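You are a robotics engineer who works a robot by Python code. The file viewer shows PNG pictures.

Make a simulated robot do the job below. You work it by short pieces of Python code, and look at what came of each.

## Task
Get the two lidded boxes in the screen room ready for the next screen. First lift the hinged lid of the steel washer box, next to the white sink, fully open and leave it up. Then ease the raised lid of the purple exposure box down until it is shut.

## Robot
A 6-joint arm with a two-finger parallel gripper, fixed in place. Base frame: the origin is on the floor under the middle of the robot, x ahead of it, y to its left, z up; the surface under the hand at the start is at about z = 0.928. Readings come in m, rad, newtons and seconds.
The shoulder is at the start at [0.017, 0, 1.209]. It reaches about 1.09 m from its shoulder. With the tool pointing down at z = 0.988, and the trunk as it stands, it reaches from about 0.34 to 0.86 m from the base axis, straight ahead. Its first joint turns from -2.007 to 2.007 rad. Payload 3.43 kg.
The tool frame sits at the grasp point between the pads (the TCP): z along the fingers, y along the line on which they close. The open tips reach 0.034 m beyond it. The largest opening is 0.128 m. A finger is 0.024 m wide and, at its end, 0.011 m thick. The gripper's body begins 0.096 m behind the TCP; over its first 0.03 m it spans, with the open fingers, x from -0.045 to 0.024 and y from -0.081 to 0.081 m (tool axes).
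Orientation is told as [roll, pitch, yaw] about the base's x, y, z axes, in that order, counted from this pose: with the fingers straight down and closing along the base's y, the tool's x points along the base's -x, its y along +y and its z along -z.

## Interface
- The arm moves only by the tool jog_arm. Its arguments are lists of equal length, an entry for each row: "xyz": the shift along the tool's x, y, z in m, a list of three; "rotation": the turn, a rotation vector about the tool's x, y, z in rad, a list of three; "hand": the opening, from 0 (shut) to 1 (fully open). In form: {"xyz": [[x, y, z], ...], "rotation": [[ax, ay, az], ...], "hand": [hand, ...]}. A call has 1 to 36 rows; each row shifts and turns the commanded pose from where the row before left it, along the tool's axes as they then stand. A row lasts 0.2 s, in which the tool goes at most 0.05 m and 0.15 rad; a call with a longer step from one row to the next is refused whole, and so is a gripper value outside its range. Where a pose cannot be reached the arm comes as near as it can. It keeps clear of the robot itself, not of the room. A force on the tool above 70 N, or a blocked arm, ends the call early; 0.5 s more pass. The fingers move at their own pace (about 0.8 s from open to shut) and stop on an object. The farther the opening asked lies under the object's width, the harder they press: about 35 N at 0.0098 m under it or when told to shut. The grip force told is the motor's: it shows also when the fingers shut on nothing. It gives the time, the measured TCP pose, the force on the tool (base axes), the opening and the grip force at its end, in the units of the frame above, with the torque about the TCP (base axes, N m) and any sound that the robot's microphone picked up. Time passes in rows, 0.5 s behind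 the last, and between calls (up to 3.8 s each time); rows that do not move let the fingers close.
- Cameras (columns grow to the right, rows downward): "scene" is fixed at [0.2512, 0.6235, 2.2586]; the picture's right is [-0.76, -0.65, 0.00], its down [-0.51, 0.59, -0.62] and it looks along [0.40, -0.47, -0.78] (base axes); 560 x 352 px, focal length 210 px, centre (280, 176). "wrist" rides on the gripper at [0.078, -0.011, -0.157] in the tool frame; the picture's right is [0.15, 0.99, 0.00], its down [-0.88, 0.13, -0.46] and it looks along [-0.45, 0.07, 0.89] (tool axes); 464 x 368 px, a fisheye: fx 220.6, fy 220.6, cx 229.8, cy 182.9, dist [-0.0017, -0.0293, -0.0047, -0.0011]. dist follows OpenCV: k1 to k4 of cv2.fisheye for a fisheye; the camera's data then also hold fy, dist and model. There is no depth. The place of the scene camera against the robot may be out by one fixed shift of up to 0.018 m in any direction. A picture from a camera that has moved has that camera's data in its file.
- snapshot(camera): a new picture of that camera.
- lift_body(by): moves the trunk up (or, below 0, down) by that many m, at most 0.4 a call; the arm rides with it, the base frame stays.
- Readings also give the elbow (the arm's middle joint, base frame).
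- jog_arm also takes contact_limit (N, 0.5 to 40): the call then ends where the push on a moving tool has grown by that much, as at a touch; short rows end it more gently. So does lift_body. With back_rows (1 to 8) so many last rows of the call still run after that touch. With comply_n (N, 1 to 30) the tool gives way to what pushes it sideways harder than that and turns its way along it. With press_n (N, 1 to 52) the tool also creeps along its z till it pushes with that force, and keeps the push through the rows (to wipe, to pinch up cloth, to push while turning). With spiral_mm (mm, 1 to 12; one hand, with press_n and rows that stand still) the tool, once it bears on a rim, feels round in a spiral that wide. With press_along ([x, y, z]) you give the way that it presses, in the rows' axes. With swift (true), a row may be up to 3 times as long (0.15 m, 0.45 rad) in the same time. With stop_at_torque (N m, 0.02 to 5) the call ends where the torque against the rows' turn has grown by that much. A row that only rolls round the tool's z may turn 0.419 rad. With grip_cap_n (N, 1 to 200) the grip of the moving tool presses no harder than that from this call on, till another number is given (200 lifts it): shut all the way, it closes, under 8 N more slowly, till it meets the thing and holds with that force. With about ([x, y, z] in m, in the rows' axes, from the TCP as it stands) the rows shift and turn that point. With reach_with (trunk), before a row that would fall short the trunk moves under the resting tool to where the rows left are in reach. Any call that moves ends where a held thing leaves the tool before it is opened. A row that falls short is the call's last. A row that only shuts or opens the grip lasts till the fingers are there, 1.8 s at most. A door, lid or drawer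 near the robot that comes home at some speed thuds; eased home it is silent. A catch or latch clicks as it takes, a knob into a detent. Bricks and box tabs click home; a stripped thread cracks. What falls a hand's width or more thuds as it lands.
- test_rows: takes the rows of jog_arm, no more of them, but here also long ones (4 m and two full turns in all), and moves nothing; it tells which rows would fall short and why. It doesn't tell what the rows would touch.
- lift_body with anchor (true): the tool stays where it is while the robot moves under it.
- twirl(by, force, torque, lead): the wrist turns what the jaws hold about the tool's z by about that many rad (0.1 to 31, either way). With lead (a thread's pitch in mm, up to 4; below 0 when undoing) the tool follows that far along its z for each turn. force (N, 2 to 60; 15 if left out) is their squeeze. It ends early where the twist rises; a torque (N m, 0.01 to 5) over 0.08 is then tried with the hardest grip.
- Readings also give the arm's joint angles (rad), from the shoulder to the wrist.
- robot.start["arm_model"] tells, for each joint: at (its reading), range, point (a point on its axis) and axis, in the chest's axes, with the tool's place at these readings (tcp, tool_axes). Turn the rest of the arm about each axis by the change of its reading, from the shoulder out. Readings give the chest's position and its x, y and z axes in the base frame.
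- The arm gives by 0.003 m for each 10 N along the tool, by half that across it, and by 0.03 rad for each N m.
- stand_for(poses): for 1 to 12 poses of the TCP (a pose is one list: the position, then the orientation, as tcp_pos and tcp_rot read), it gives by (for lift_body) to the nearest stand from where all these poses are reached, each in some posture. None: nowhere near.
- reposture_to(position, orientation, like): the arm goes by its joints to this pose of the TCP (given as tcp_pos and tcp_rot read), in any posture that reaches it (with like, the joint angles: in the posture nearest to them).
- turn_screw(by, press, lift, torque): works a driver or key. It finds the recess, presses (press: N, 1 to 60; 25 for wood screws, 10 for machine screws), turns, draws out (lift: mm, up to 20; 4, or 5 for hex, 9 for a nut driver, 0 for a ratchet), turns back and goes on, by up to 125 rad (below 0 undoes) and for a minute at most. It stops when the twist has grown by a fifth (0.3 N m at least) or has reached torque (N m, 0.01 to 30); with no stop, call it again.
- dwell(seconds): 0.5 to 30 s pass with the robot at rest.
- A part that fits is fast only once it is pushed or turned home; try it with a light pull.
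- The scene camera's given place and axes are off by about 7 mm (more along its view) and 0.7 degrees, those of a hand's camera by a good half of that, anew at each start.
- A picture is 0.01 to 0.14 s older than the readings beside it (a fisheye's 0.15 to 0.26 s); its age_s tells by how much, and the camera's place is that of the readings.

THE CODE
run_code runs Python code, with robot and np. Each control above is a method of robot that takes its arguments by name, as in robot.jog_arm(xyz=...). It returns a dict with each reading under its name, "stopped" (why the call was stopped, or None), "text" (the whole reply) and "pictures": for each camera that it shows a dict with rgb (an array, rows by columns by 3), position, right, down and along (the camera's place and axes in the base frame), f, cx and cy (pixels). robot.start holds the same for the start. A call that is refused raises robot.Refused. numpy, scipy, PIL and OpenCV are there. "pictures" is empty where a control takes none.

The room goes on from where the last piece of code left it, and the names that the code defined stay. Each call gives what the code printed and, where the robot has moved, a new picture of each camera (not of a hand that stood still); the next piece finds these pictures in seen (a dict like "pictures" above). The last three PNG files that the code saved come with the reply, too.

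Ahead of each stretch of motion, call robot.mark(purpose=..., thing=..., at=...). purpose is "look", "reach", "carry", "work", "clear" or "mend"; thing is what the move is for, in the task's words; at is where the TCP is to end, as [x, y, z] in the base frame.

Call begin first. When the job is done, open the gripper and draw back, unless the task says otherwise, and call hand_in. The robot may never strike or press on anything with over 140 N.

Request:
begin()

```text
The code runs in /workdir/runs/start0.
t: 0.0
tcp_pos: [0.6573, 0.0304, 1.3344]
tcp_rot: [0.0, -0.001, -0.001]
force: [0.0, -0.9, -0.2]
moment: [0.04, -0.01, 0.02]
gripper_width: 0.1281
grasp_force: 0.1
joint angles: [-0.049, 0.452, 0.0, 1.18, 0.0, 1.51, 0.049]
elbow: [0.2367, 0.0096, 1.5681]
trunk travel left (down, up): [-0.724, 0.066]
chest position: [0.0174, 0.0003, 1.2083]
chest axes: [[1.0, 0.0, 0.0], [0.0, 1.0, 0.0], [0.0, 0.0, 1.0]]
at 0 s; pictures: scene, wrist
```

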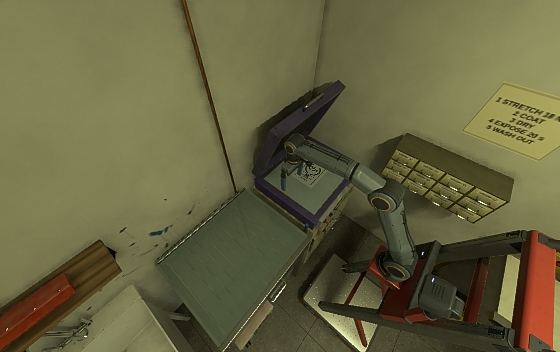

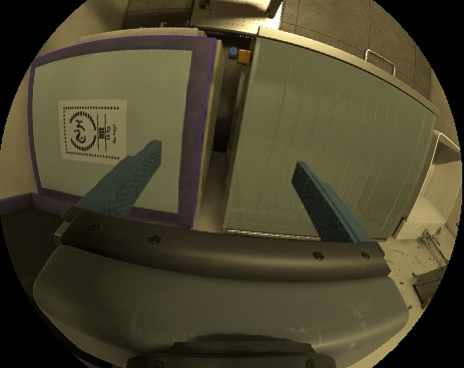

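```python
from PIL import Image
import cv2
s=robot.start
print(s.keys())
for k,v in s.items():
    if k not in('pictures','text'): print(k,v)
for c,p in s['pictures'].items():
    print(c,{k:v for k,v in p.items() if k!='rgb'})
def up(p,name,box=None,k=3,gamma=1.0):
    im=p['rgb'] if isinstance(p,dict) else p
    im=np.asarray(im).astype(np.uint8)
    if gamma!=1: im=(255*(im/255.)**gamma).astype(np.uint8)
    I=Image.fromarray(im)
    if box: I=I.crop(box)
    I=I.resize((int(I.width*k),int(I.height*k)),Image.BICUBIC); I.save(name)
up(s['pictures']['scene'],'a.png',(140,160,340,352),6,0.7)
up(s['pictures']['scene'],'b.png',(230,60,390,240),6,0.7)
up(s['pictures']['wrist'],'c.png',None,3,0.7)
```

```text
dict_keys(['stopped', 'text', 't', 'tcp_pos', 'tcp_rot', 'force', 'moment', 'gripper_width', 'grasp_force', 'joint angles', 'elbow', 'trunk travel left (down, up)', 'chest position', 'chest axes', 'pictures', 'arm_model'])
stopped None
t 0.0
tcp_pos [0.6573, 0.0304, 1.3344]
tcp_rot [0.0, -0.001, -0.001]
force [0.0, -0.9, -0.2]
moment [0.04, -0.01, 0.02]
gripper_width 0.1281
grasp_force 0.1
joint angles [-0.049, 0.452, 0.0, 1.18, 0.0, 1.51, 0.049]
elbow [0.2367, 0.0096, 1.5681]
trunk travel left (down, up) [-0.724, 0.066]
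chest position [0.0174, 0.0003, 1.2083]
chest axes [[1.0, 0.0, 0.0], [0.0, 1.0, 0.0], [0.0, 0.0, 1.0]]
arm_model {'at': [-0.04887, 0.45117, 0.0, 1.18054, 0.0, 1.50988, 0.04869], 'range': [[-1.95477, 1.95477], [-0.31416, 2.70526], [0.0, 0.0], [0.03491, 2.56563], [-2.86234, 2.86234], [-2.00713, 2.00713], [-3.00197, 3.00197]], 'point': [[0.0, 0.0, -0.0999], [0.0, 0.0, 0.0001], [0.0549, 0.0026, 0.1135], [0.2198, 0.0107, 0.3602], [0.3563, 0.0174, 0.393], [0.641, 0.0313, 0.3756], [0.641, 0.0313, 0.3056]], 'axis': [[0.0, 0.0, -1.0], [-0.0488, 0.9988, 0.0], [0.0, 0.0, 0.0], [-0.0488, 0.9988, 0.0], [0.997, 0.0487, -0.0609], [-0.0488, 0.9988, 0.0], [0.0, 0.0, -1.0]], 'slides': [False, False, False, False, False, False, False], 'tcp': [0.641, 0.0313, 0.1246], 'tool_axes': [[-1.0, -0.0001, 0.0], [-0.0001, 1.0, 0.0], [0.0, 0.0, -1.0]]}
scene {'position': array([0.2512, 0.6235, 2.2586]), 'right': array([-0.759 , -0.6511,  0.    ]), 'down': array([-0.5103,  0.5948, -0.6211]), 'along': array([ 0.4044, -0.4714, -0.7837]), 'f': 210.4, 'cx': 280.0, 'cy': 176.0, 'age_s': 0.053}
wrist {'position': array([0.5814, 0.0196, 1.4893]), 'right': array([-1.452e-01,  9.894e-01, -1.000e-04]), 'down': array([0.8812, 0.1293, 0.4547]), 'along': array([ 0.4499,  0.066 , -0.8906]), 'f': 220.6, 'cx': 229.8, 'cy': 182.9, 'fy': 220.6, 'dist': array([-0.0017, -0.0293, -0.0047, -0.0011]), 'model': 'fisheye', 'age_s': 0.201}
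at 0 s; pictures: a.png, b.png, c.png
```

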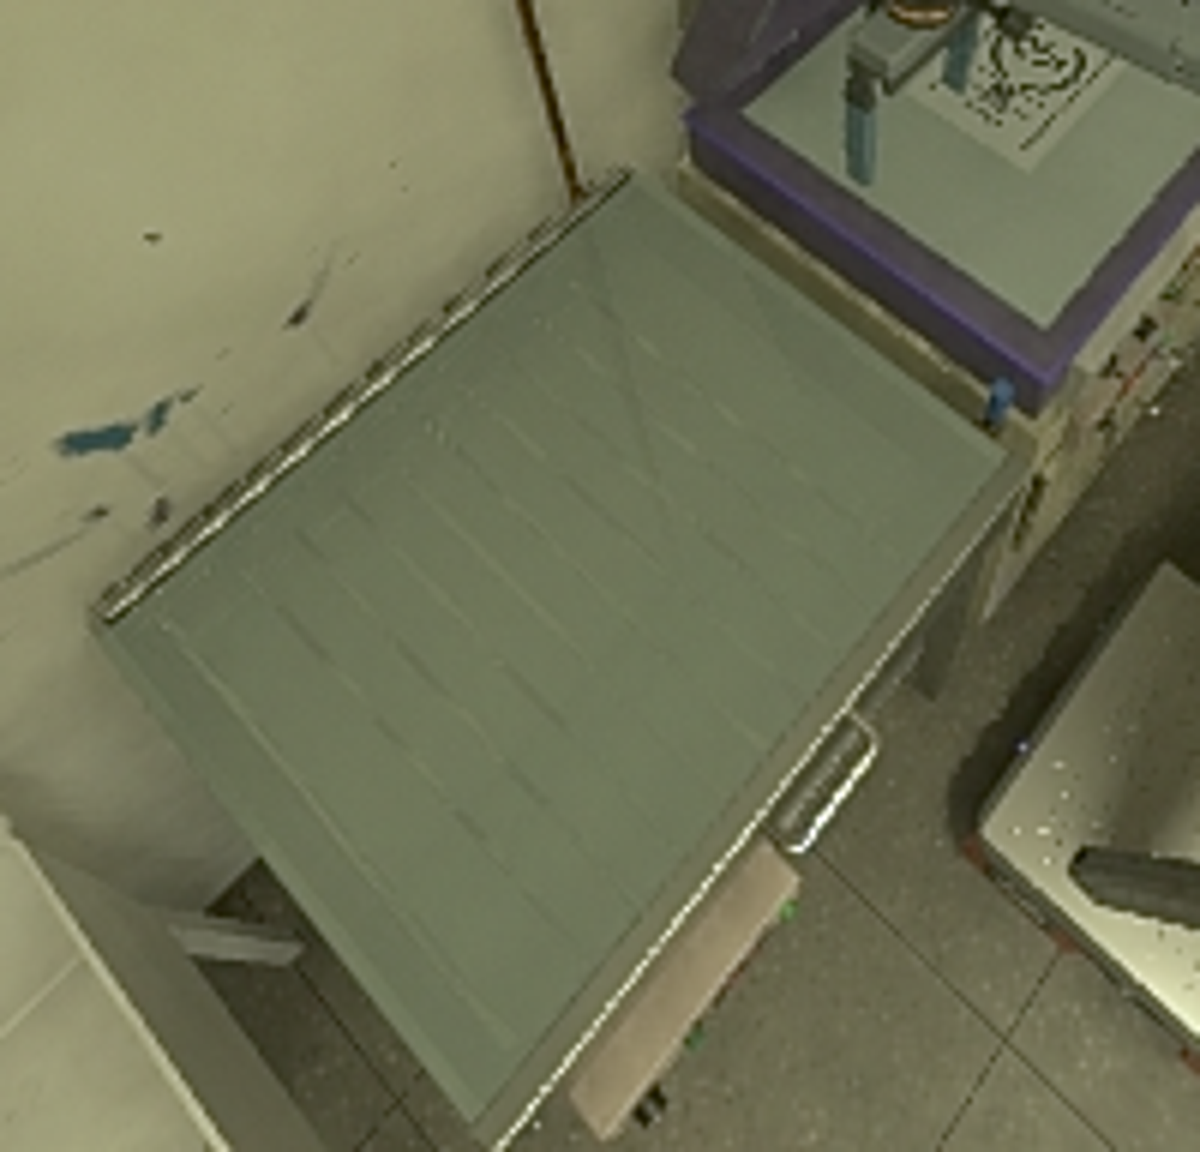

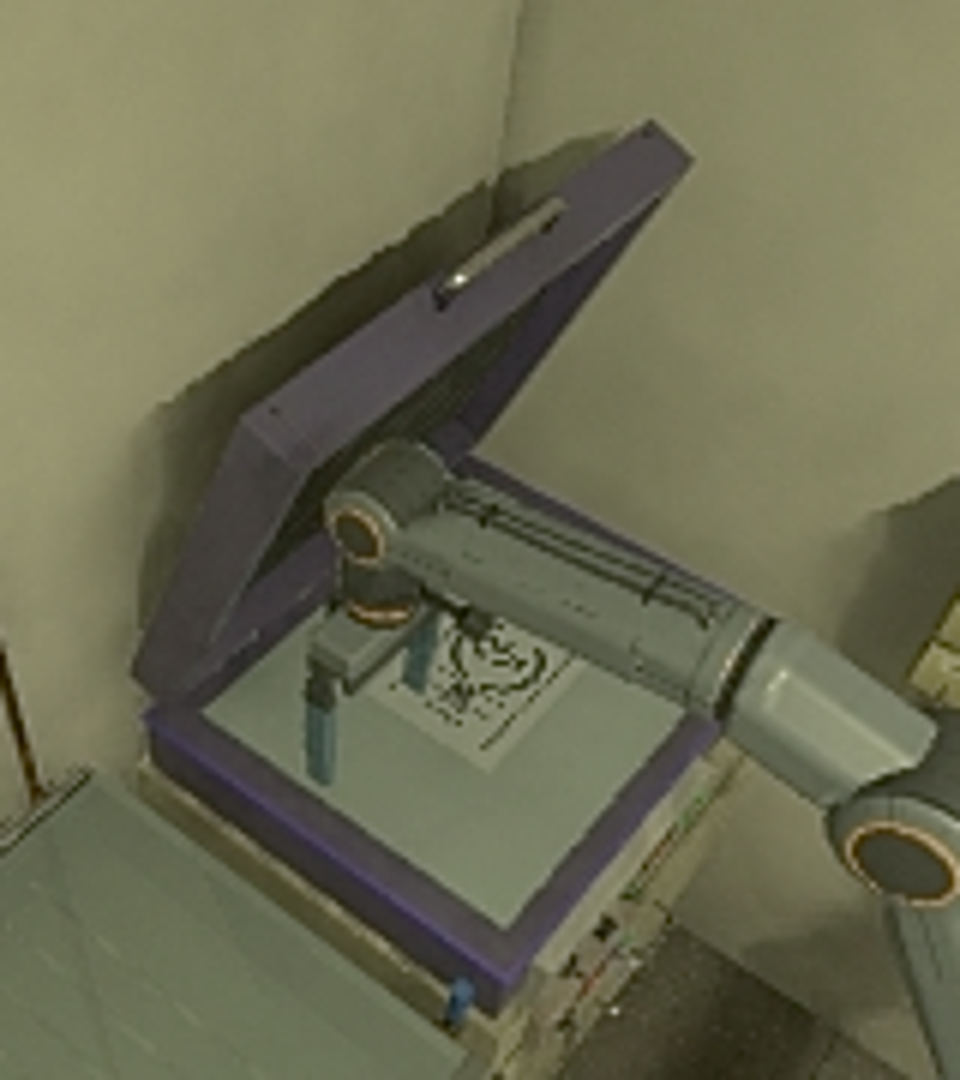

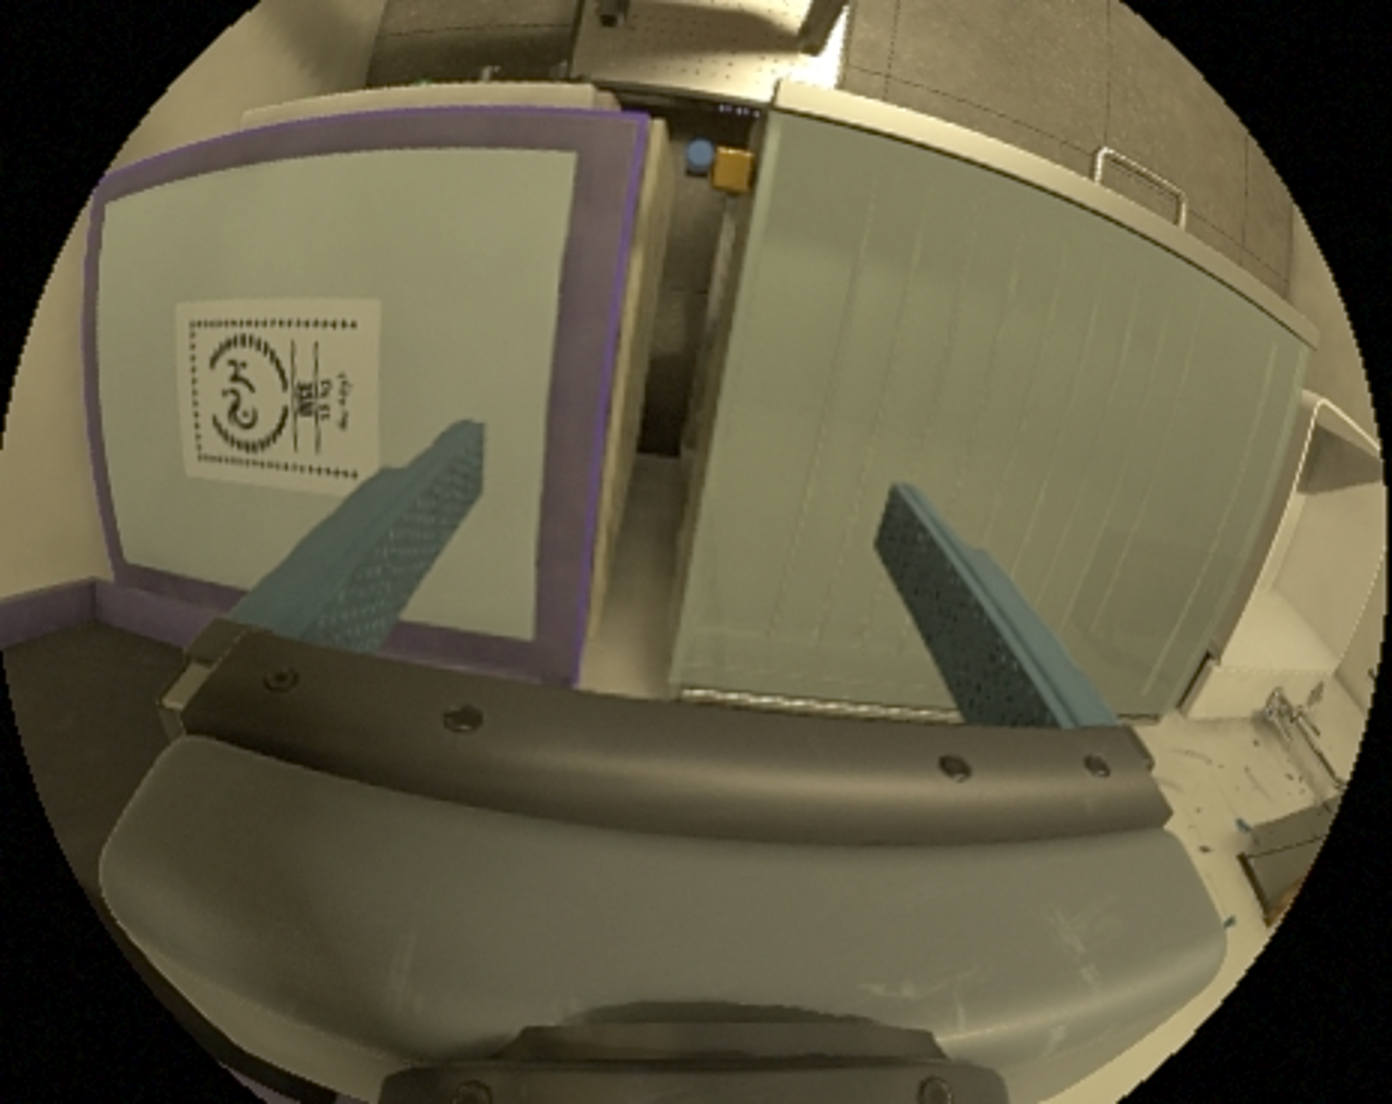

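```python
from scipy.spatial.transform import Rotation as Rot
from scipy.optimize import least_squares
def ray(p,u,v):
    x=(u-p['cx'])/p['f']; y=(v-p['cy'])/p.get('fy',p['f'])
    if p.get('model')=='fisheye':
        td=np.hypot(x,y); k=p['dist']; t=td
        for _ in range(30):
            t=t-(t*(1+k[0]*t**2+k[1]*t**4+k[2]*t**6+k[3]*t**8)-td)/(1+3*k[0]*t**2+5*k[1]*t**4+7*k[2]*t**6+9*k[3]*t**8)
        d=np.array([x/td*np.sin(t),y/td*np.sin(t),np.cos(t)])
    else: d=np.array([x,y,1.])
    d=d[0]*np.array(p['right'])+d[1]*np.array(p['down'])+d[2]*np.array(p['along'])
    return np.array(p['position']),d/np.linalg.norm(d)
def proj(p,P):
    d=np.asarray(P,float)-p['position']; x,y,z=d@p['right'],d@p['down'],d@p['along']
    if p.get('model')=='fisheye':
        r=np.hypot(x,y); t=np.arctan2(r,z); k=p['dist']; td=t*(1+k[0]*t**2+k[1]*t**4+k[2]*t**6+k[3]*t**8)
        return np.stack([p['cx']+p['f']*td*x/r,p['cy']+p['f']*td*y/r],-1)
    return np.stack([p['cx']+p['f']*x/z,p['cy']+p['f']*y/z],-1)
def tri(*obs):
    A=np.zeros((3,3));b=np.zeros(3);R=[]
    for p,u,v in obs:
        o,d=ray(p,u,v);M=np.eye(3)-np.outer(d,d);A+=M;b+=M@o;R.append((o,M))
    X=np.linalg.solve(A,b); return X.round(4),[round(float(np.linalg.norm(M@(X-o))),4) for o,M in R]
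def onz(p,u,v,z,ax=2):
    o,d=ray(p,u,v); return (o+d*(z-o[ax])/d[ax]).round(4)
S0=s['pictures']['scene'];W0=s['pictures']['wrist']
A=lambda x,y:(S0,140+x/6-.5,160+y/6-.5)
B=lambda x,y:(S0,230+x/6-.5,60+y/6-.5)
C=lambda x,y:(W0,x/3-.5,y/3-.5)
print('washer front right', tri(A(1030,468),C(778,82)))
print('washer glass front right', tri(A(1005,456),C(773,110)))
print('washer hinge right', tri(A(630,174),C(682,694)))
print('washer hinge left', tri(A(106,617),C(1160,716)))
print('washer glass front left', tri(A(474,1120),C(1310,348)))
print('handle R corner', tri(A(876,742),C(1105,150)))
print('handle L corner', tri(A(797,852),C(1184,195)))
print('handle R root', tri(A(850,716),C(1097,183)))
print('handle L root', tri(A(772,828),C(1180,228)))
print('purple front left', tri(B(513,978),C(648,115)))
print('purple glass front left', tri(B(506,930),C(578,152)))
print('purple glass back left', tri(B(202,712),C(533,640)))
print('purple back left', tri(B(146,716),C(578,684)))
print('film', tri(B(489,772),C(381,299)))
print('blue', tri(B(462,990),C(700,156)))
import time
r=robot.snapshot(camera='scene'); print(r.keys(), r['text'])
print(np.abs(r['pictures']['scene']['rgb'].astype(float)-S0['rgb']).mean())
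```

```text
washer front right (array([0.4403, 0.075 , 0.9315]), [0.0098, 0.0098])
washer glass front right (array([0.4678, 0.077 , 0.9241]), [0.0128, 0.0128])
washer hinge right (array([1.0858, 0.0801, 0.8827]), [0.0066, 0.0066])
washer hinge left (array([1.0781, 0.8256, 0.8896]), [0.0122, 0.0122])
washer glass front left (array([0.4686, 0.8316, 0.9047]), [0.0076, 0.0076])
handle R corner (array([0.3954, 0.3939, 0.9207]), [0.0084, 0.0084])
handle L corner (array([0.3932, 0.5123, 0.9157]), [0.0073, 0.0073])
handle R root (array([0.4316, 0.3925, 0.9136]), [0.0068, 0.0068])
handle L root (array([0.4284, 0.5146, 0.91  ]), [0.0029, 0.0029])
purple front left (array([ 0.4848, -0.0258,  0.934 ]), [0.0061, 0.0061])
purple glass front left (array([ 0.5246, -0.0757,  0.9303]), [0.0096, 0.0096])
purple glass back left (array([ 1.0603, -0.1063,  0.852 ]), [0.0089, 0.0089])
purple back left (array([ 1.1125, -0.0474,  0.8579]), [0.008, 0.008])
film (array([ 0.6543, -0.214 ,  0.9845]), [0.0103, 0.0103])
blue (array([0.5177, 0.022 , 0.9324]), [0.0091, 0.0091])
dict_keys(['stopped', 'text', 'taken', 'pictures']) taken
0.80723079004329
at 0 s; pictures: none, as the robot has not moved
```

```python
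def avg(cam,n=12):
    ps=[robot.snapshot(camera=cam)['pictures'][cam] for _ in range(n)]
    p=dict(ps[-1]); p['rgb']=np.mean([q['rgb'] for q in ps],0); return p
S0=avg('scene');W0=avg('wrist')
def zoom(p,name,box,k=10,gamma=0.7,pts=None,grid=10,lines=None):
    im=(255*(np.asarray(p['rgb'],float)/255.)**gamma).astype(np.float32)
    x0,y0,x1,y1=box
    I=cv2.resize(im[y0:y1,x0:x1],None,fx=k,fy=k,interpolation=cv2.INTER_CUBIC).clip(0,255).astype(np.uint8).copy()
    f=lambda u,v:(int(round((u-x0+.5)*k)),int(round((v-y0+.5)*k)))
    if grid:
        for u in range((x0//grid+1)*grid,x1,grid):
            a=f(u,y0); cv2.line(I,(a[0],0),(a[0],8),(255,255,0),1); cv2.putText(I,str(u),(a[0]-12,22),0,.4,(255,255,0),1)
        for v in range((y0//grid+1)*grid,y1,grid):
            a=f(x0,v); cv2.line(I,(0,a[1]),(8,a[1]),(255,255,0),1); cv2.putText(I,str(v),(10,a[1]+4),0,.4,(255,255,0),1)
    if pts is not None:
        for P in pts:
            cv2.circle(I,f(*proj(p,P)),3,(255,0,0),1)
    if lines is not None:
        for a,b in lines:
            q=[f(*proj(p,np.array(a)*(1-t)+np.array(b)*t)) for t in np.linspace(0,1,20)]
            cv2.polylines(I,[np.array(q,np.int32)],False,(255,0,0),1)
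    Image.fromarray(I).save(name)
zoom(S0,'a.png',(265,130,335,200),14)
zoom(S0,'b.png',(255,265,305,315),20)
zoom(W0,'c.png',(350,35,420,95),14)
```

```text
at 0 s; pictures: a.png, b.png, c.png
```

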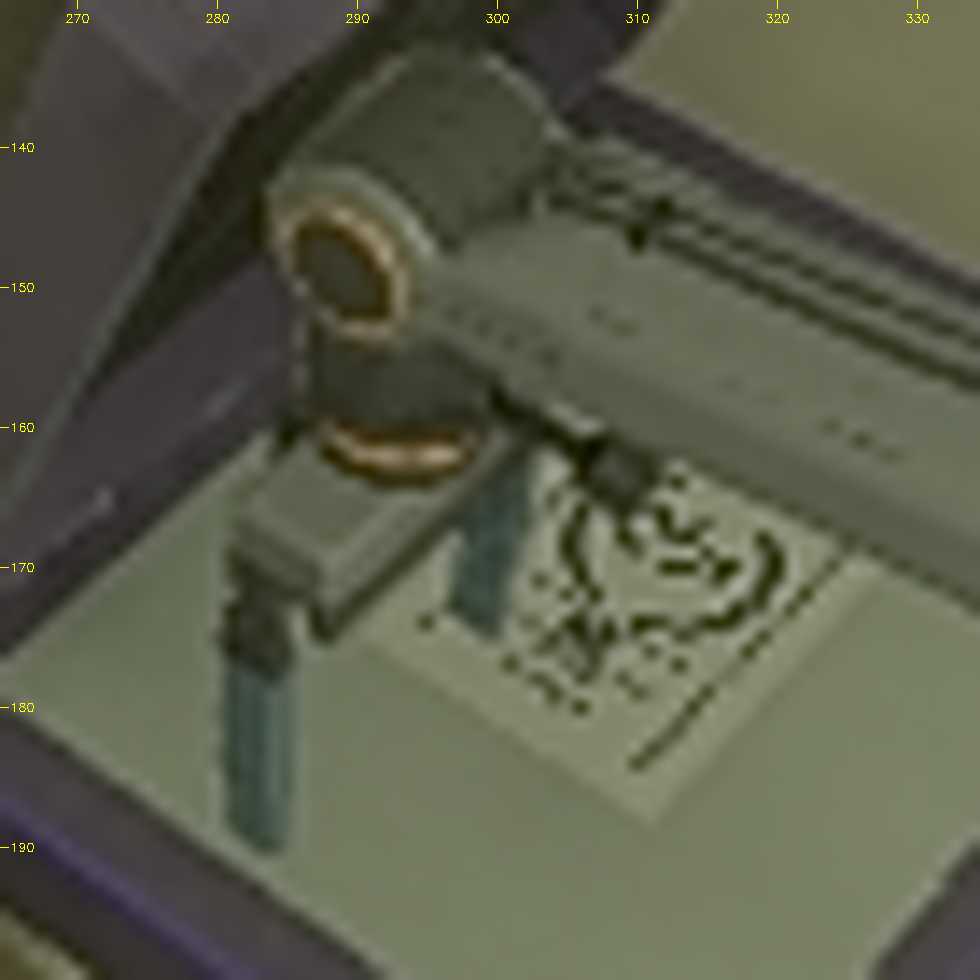

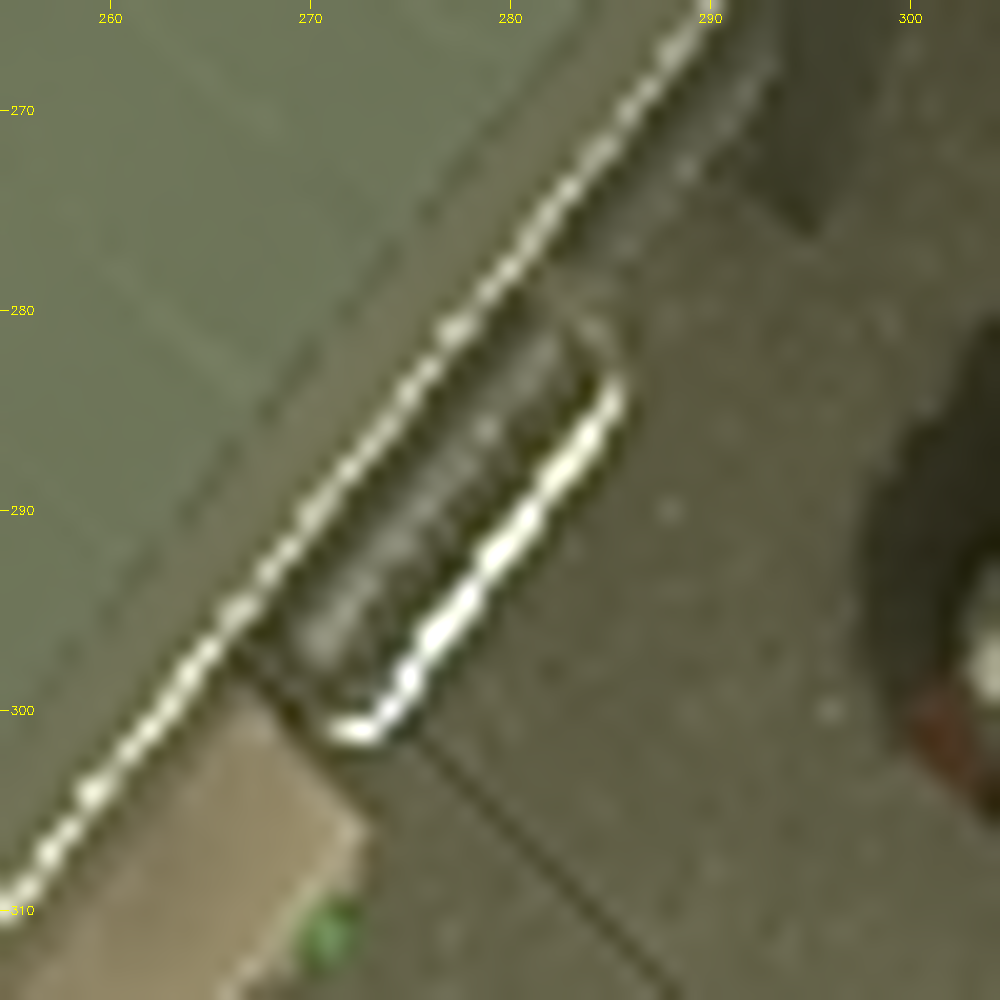

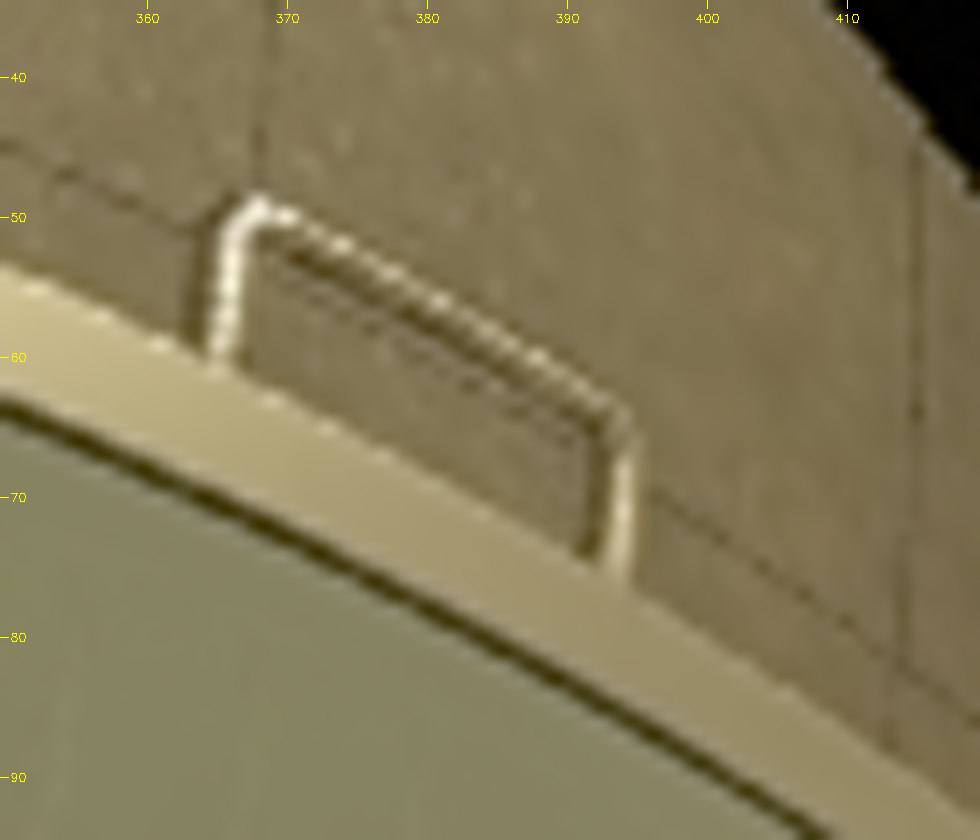

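```python
T=np.array(s['tcp_pos'])
for dy in(.0695,-.0695):
    print(proj(S0,T+[0,dy,-.034]), proj(W0,T+[-.012,dy,-.034]),proj(W0,T+[-.012,np.sign(dy)*.064,-.034]),proj(W0,T+[.012,np.sign(dy)*.064,-.034]))
print(proj(S0,W0['position']))
zoom(S0,'a.png',(285,70,355,135),15,.6)
zoom(S0,'b.png',(225,120,295,205),13,.6)
zoom(S0,'c.png',(285,175,365,260),13,.6)
```

```text
[285.91840547 189.84590546] [303.23208671 162.81156314] [298.01541767 161.9210377 ] [291.63883447 184.14791179]
[301.11493354 174.93571026] [156.65963763 142.52223807] [162.27138176 143.11857611] [161.61538605 166.92902468]
[309.37808119 165.72046799]
at 0 s; pictures: a.png, b.png, c.png
```

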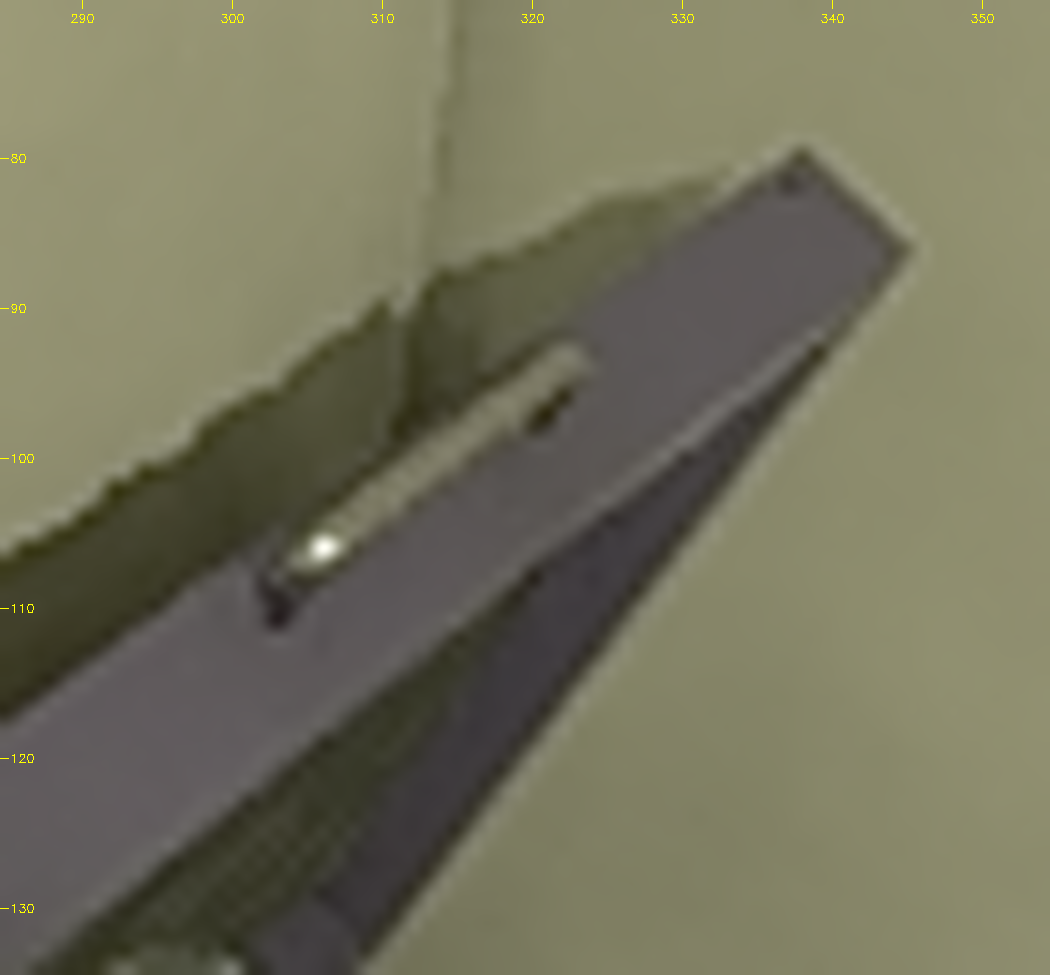

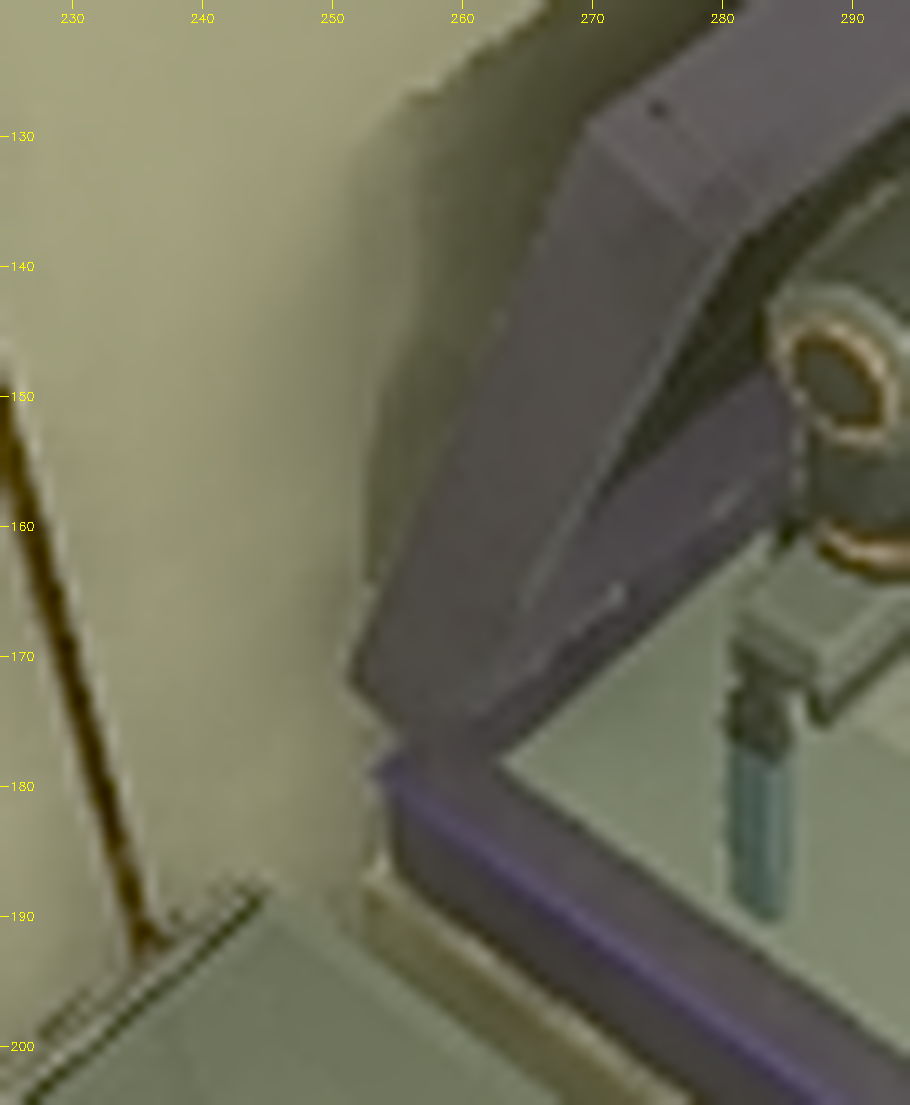

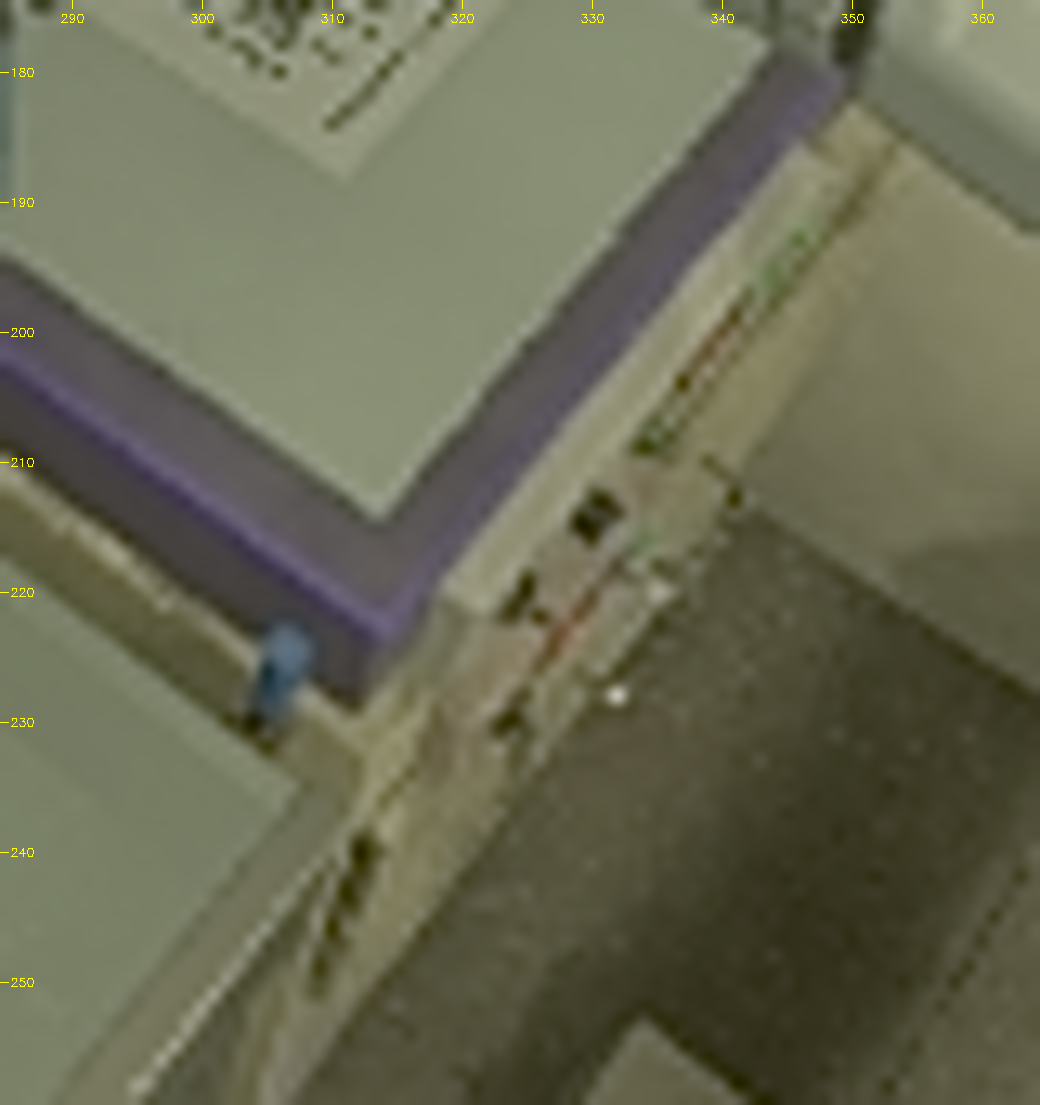

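```python
zoom(W0,'a.png',(170,15,290,85),10,.7)
zoom(W0,'b.png',(130,125,330,250),7,.7)
zoom(W0,'c.png',(0,30,140,240),6,.6)
```

```text
at 0 s; pictures: a.png, b.png, c.png
```

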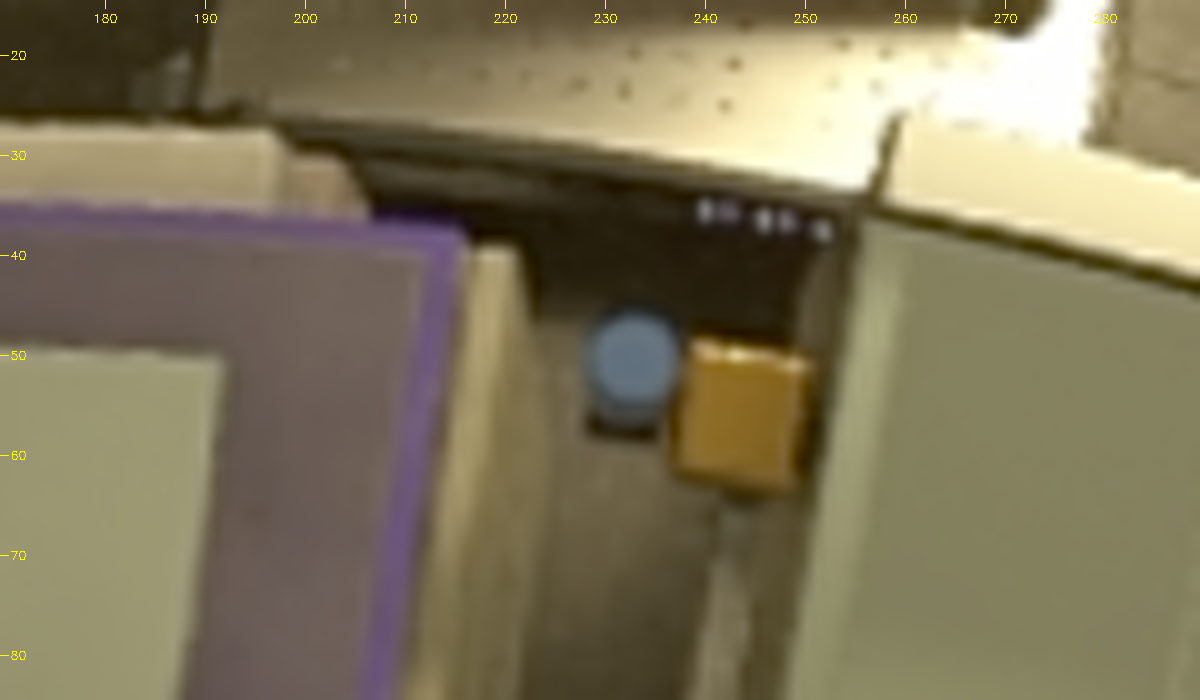

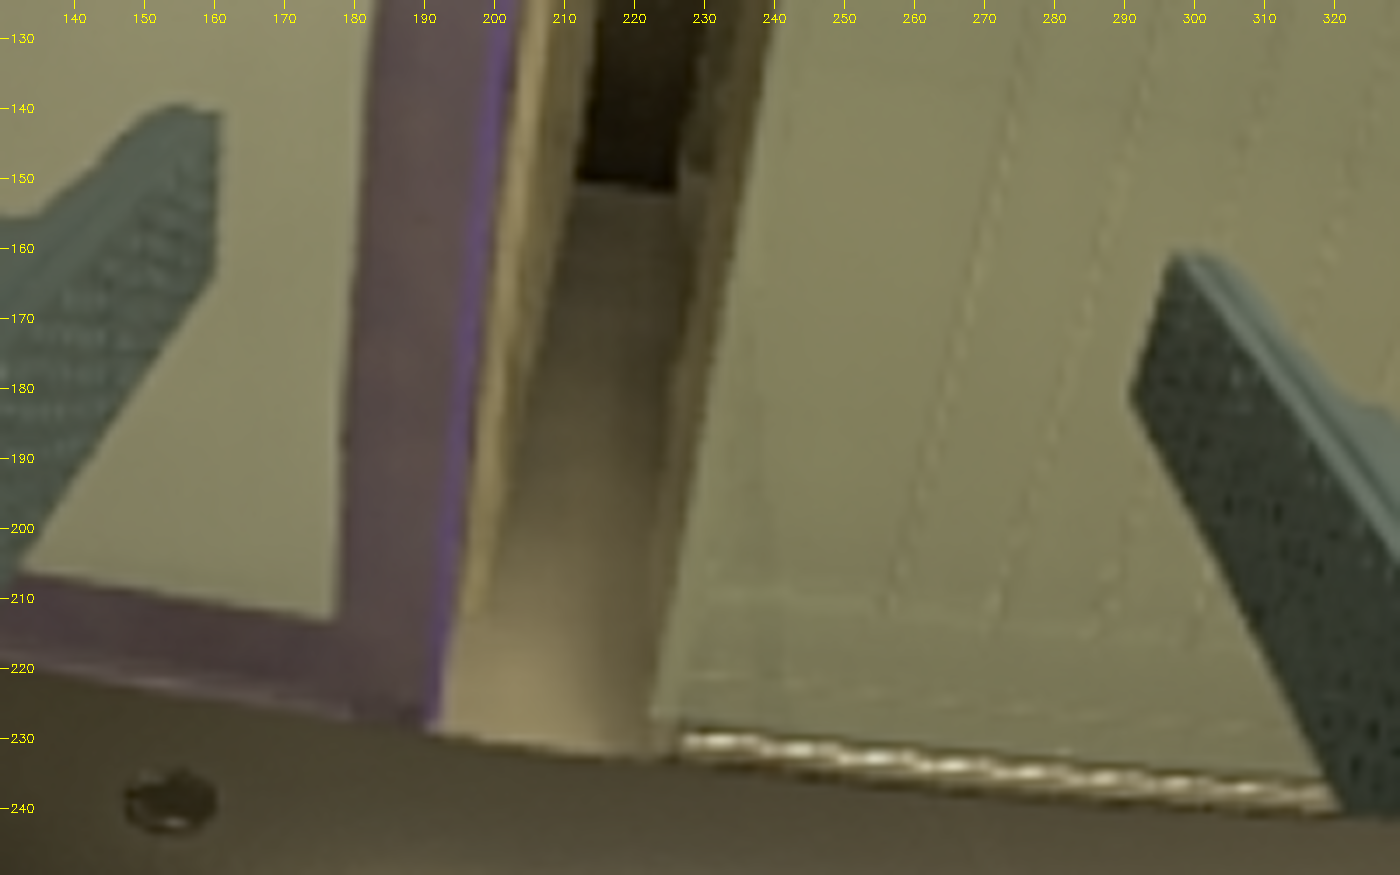

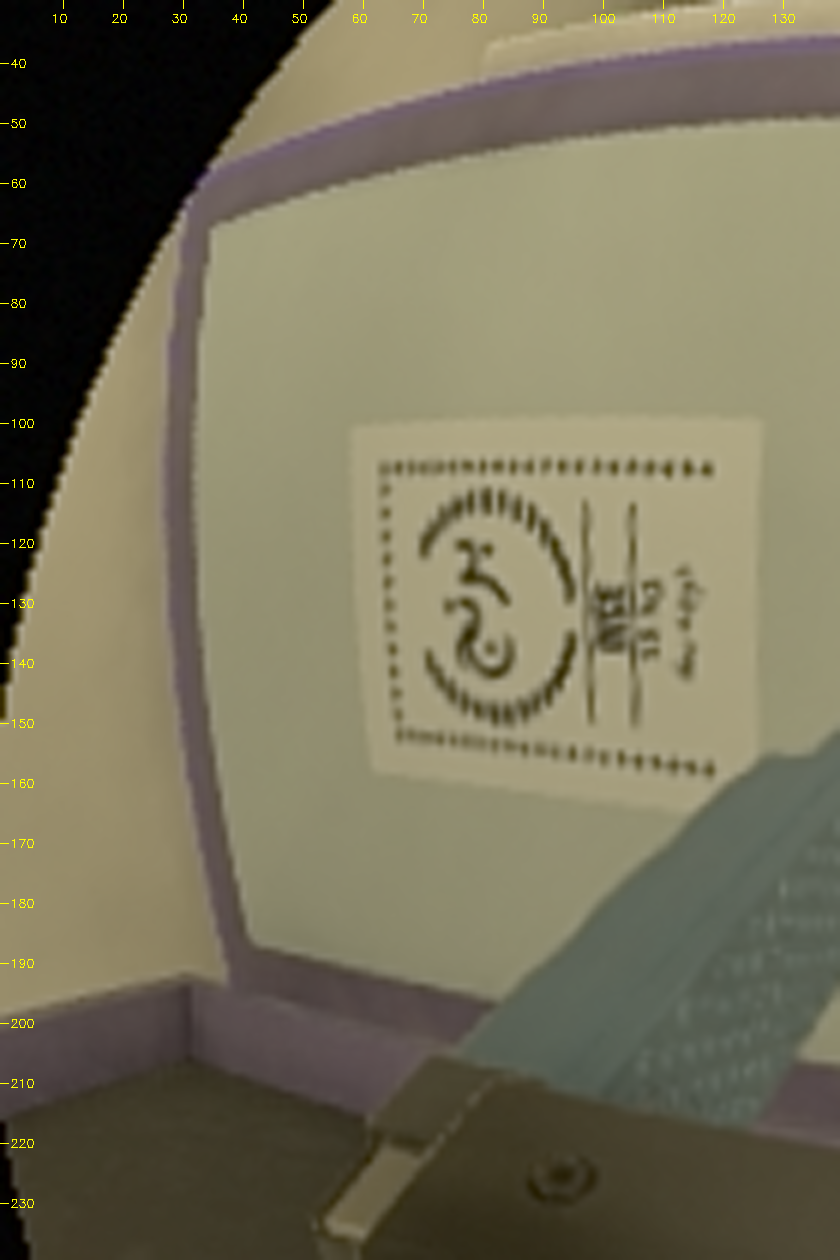

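```python
def adj(p,d):
    # d: rotvec (camera axes), shift (camera axes)
    M=np.stack([p['right'],p['down'],p['along']],1); M2=M@Rot.from_rotvec(d[:3]).as_matrix()
    q=dict(p); q['right'],q['down'],q['along']=M2.T; q['position']=p['position']+M@d[3:6]; return q
P0=dict(psi=0,wz=.925,wxf=.44,wxg=.468,wxh=1.05,wyr=.075,wyl=.83,whz=.925,hx=.395,hz=.915,hy=.45,hw=.06,
        ppsi=0,pz=.93,gx0=.52,gx1=1.0,gy0=-.08,gy1=-.7,m=.05,fx0=.65,fx1=.85,fy0=-.25,
        al=1.3,HX=1.05,HZ=.94,L=.56,th=.07,ly0=-.04,ly1=-.75,bx=.52,by=.02,bz=.93,wallx=1.15)
names=list(P0)
def model(q):
    def Wp(x,y,z):
        c,s_=np.cos(q['psi']),np.sin(q['psi']); x-=.7;y-=.0
        return np.array([.7+c*x-s_*y,s_*x+c*y,z])
    def Lp(a,b,y):
        al=q['al']; return Wp(q['HX']-a*np.cos(al)+b*np.sin(al),y,q['HZ']+a*np.sin(al)+b*np.cos(al))
    m=q['m']
    return dict(
     wfr=Wp(q['wxf'],q['wyr'],q['wz']),wgr=Wp(q['wxg'],q['wyr'],q['wz']),wgl=Wp(q['wxg'],q['wyl'],q['wz']),
     whr=Wp(q['wxh'],q['wyr']+.012,q['whz']),whl=Wp(q['wxh'],q['wyl']-.012,q['whz']),
     hr=Wp(q['hx'],q['hy']-q['hw'],q['hz']),hl=Wp(q['hx'],q['hy']+q['hw'],q['hz']),
     g00=Wp(q['gx0'],q['gy0'],q['pz']),g10=Wp(q['gx1'],q['gy0'],q['pz']),g01=Wp(q['gx0'],q['gy1'],q['pz']),g11=Wp(q['gx1'],q['gy1'],q['pz']),
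     p00=Wp(q['gx0']-m,q['gy0']+m,q['pz']-.004),p10=Wp(q['gx1']+m,q['gy0']+m,q['pz']-.004),
     f00=Wp(q['fx0'],q['fy0'],q['pz']),blue=Wp(q['bx'],q['by'],q['bz']),
     l_fl_b=Lp(q['L'],0,q['ly0']),l_fl_t=Lp(q['L'],q['th'],q['ly0']),l_fr_b=Lp(q['L'],0,q['ly1']),l_fr_t=Lp(q['L'],q['th'],q['ly1']),
     l_bl_t=Lp(0,q['th'],q['ly0']),l_bl_b=Lp(0,0,q['ly0']),l_br_b=Lp(0,0,q['ly1']),
     tipL=T+[0,.0695,-.034],tipR=T+[0,-.0695,-.034],
     t1=T+[-.011,.064,-.034],t2=T+[.011,.064,-.034],t3=T+[-.011,-.064,-.034],t4=T+[.011,-.064,-.034])
cams={'S0':S0,'W0':W0}
obs=[('S0','wfr',311.8,238,1),('W0','wfr',259.5,26,1),('S0','wgr',307.3,235.2,1),('W0','wgr',256.5,35.3,1),
('S0','wgl',218.5,346.2,1),('W0','wgl',436.2,115.5,1),('S0','whr',243.8,188,1),('W0','whr',227,230.5,1),('S0','whl',157,262,1),('W0','whl',386,238.2,3),
('S0','hr',286.2,283.3,.7),('W0','hr',366,48.8,.8),('S0','hl',272.6,302.4,.7),('W0','hl',393.8,65,.8),
('S0','g00',313.5,214.5,.5),('W0','g00',191.8,50.2,.5),('S0','g10',262.6,178.2,.5),('W0','g10',177.4,213.2,.5),('W0','g01',34.5,67.3,.5),('W0','g11',41.2,186.8,.5),
('S0','p00',314.2,223.6,1),('W0','p00',216,37.5,1),('S0','p10',253,179,1),
('S0','f00',311,188.4,.5),('W0','f00',126.8,99.3,.5),('S0','blue',306.7,224.6,.7),('W0','blue',233,50.5,.7),
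('S0','l_fl_b',280,139,1),('S0','l_fl_t',269.5,129,1),('S0','l_fr_b',345.4,86,.7),('S0','l_fr_t',338,79,.7),('S0','l_bl_t',251,172,1),('S0','l_bl_b',257.5,177.5,2),('W0','l_br_b',30.5,191.7,1),
('S0','tipL',283,189.3,.7),('S0','tipR',298.3,173.7,.7),('W0','t1',297,161,1),('W0','t2',290.7,181,1),('W0','t3',160.7,140.7,1),('W0','t4',160,164,1)]
def res(x,show=False):
    q=dict(zip(names,x[12:])); M=model(q); r=[]
    cs={k:adj(c,x[:6] if k[0]=='S' else x[6:12]) for k,c in cams.items()}
    for c,n,u,v,sg in obs:
        e=(proj(cs[c],M[n])-[u,v]); r+=list(e/sg)
        if show: print(c,n,e.round(1),M[n].round(3))
    r+=list(x[:3]/.012)+list(x[3:6]/.012)+list(x[6:9]/.007)+list(x[9:12]/.004)
    r+=list((x[12:]-np.array(list(P0.values())))/.5)
    r.append((q['whz']-q['wz'])/.005)
    r.append(((q['ly0']+q['ly1'])-(q['gy0']+q['gy1']))/.004)
    return np.array(r)
sol=least_squares(res,np.r_[np.zeros(12),list(P0.values())],loss='soft_l1')
res(sol.x,True); sd=np.sqrt(np.diag(np.linalg.inv(sol.jac.T@sol.jac)))
print(sol.x[:12].round(4)); print({n:(round(v,4),round(e,4)) for n,v,e in zip(names,sol.x[12:].tolist(),sd[12:].tolist())})
```

```text
S0 wfr [-0.2  0.2] [0.428 0.073 0.913]
W0 wfr [-0.4 -0.1] [0.428 0.073 0.913]
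S0 wgr [0.6 0.1] [0.458 0.073 0.913]
W0 wgr [0.8 0.8] [0.458 0.073 0.913]
S0 wgl [0.6 0. ] [0.462 0.825 0.913]
W0 wgl [ 0.3 -0.1] [0.462 0.825 0.913]
S0 whr [0.2 0.2] [1.057 0.082 0.913]
W0 whr [-0.7  0.2] [1.057 0.082 0.913]
S0 whl [0.2 0.7] [1.061 0.81  0.913]
W0 whl [0.3 2.1] [1.061 0.81  0.913]
S0 hr [-0.2  0.1] [0.387 0.391 0.911]
W0 hr [-0.1 -0.2] [0.387 0.391 0.911]
S0 hl [-0.8 -0.2] [0.387 0.515 0.911]
W0 hl [ 0.1 -0.4] [0.387 0.515 0.911]
S0 g00 [ 0.  -0.1] [ 0.519 -0.085  0.903]
W0 g00 [0.3 0.3] [ 0.519 -0.085  0.903]
S0 g10 [0.  0.1] [ 1.019 -0.087  0.903]
W0 g10 [-0.   0.2] [ 1.019 -0.087  0.903]
W0 g01 [0.  0.1] [ 0.516 -0.711  0.903]
W0 g11 [ 0.  -0.1] [ 1.015 -0.713  0.903]
S0 p00 [1.1 0.4] [ 0.468 -0.033  0.899]
W0 p00 [-0.9 -3.1] [ 0.468 -0.033  0.899]
S0 p10 [0.6 0.1] [ 1.07  -0.036  0.899]
S0 f00 [-0.2  0.1] [ 0.663 -0.257  0.903]
W0 f00 [-0.1 -0. ] [ 0.663 -0.257  0.903]
S0 blue [-0.3  0. ] [0.509 0.019 0.918]
W0 blue [-0.  -0.1] [0.509 0.019 0.918]
S0 l_fl_b [-0.7 -0.4] [ 0.805 -0.04   1.484]
S0 l_fl_t [0.2 0.1] [ 0.873 -0.041  1.512]
S0 l_fr_b [0.2 0.1] [ 0.801 -0.758  1.484]
S0 l_fr_t [ 0. -0.] [ 0.869 -0.758  1.512]
S0 l_bl_t [-0.  -0.6] [ 1.096 -0.042  0.973]
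S0 l_bl_b [0.  0.5] [ 1.027 -0.042  0.945]
W0 l_br_b [ 0.1 -0.2] [ 1.024 -0.759  0.945]
S0 tipL [ 0.2 -0.6] [0.657 0.1   1.3  ]
S0 tipR [0.1 0. ] [ 0.657 -0.039  1.3  ]
W0 t1 [-0.2 -0.3] [0.646 0.094 1.3  ]
W0 t2 [0.2 0.1] [0.668 0.094 1.3  ]
W0 t3 [0.1 0.9] [ 0.646 -0.034  1.3  ]
W0 t4 [ 0.1 -0.5] [ 0.668 -0.034  1.3  ]
[-0.006   0.0104  0.0043  0.0035 -0.0008  0.0039 -0.0038  0.0052 -0.0017
  0.0001  0.0014  0.0009]
{'psi': (-0.0052, 0.0057), 'wz': (0.9132, 0.0094), 'wxf': (0.4277, 0.0042), 'wxg': (0.4577, 0.0036), 'wxh': (1.0569, 0.0093), 'wyr': (0.0716, 0.0026), 'wyl': (0.8237, 0.0105), 'whz': (0.9128, 0.0101), 'hx': (0.3847, 0.0037), 'hz': (0.9108, 0.0086), 'hy': (0.4514, 0.0058), 'hw': (0.0618, 0.002), 'ppsi': (0.0, 0.5), 'pz': (0.9032, 0.0105), 'gx0': (0.5198, 0.0029), 'gx1': (1.0191, 0.0084), 'gy0': (-0.0857, 0.003), 'gy1': (-0.7116, 0.0143), 'm': (0.0515, 0.003), 'fx0': (0.6647, 0.0032), 'fx1': (0.85, 0.5), 'fy0': (-0.2574, 0.0057), 'al': (1.179, 0.0112), 'HX': (1.0275, 0.0092), 'HZ': (0.945, 0.0111), 'L': (0.5832, 0.0109), 'th': (0.0739, 0.0049), 'ly0': (-0.0399, 0.0058), 'ly1': (-0.7573, 0.0138), 'bx': (0.509, 0.0031), 'by': (0.0179, 0.0024), 'bz': (0.9183, 0.0126), 'wallx': (1.15, 0.5)}
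at 0 s; pictures: none, as the robot has not moved
```

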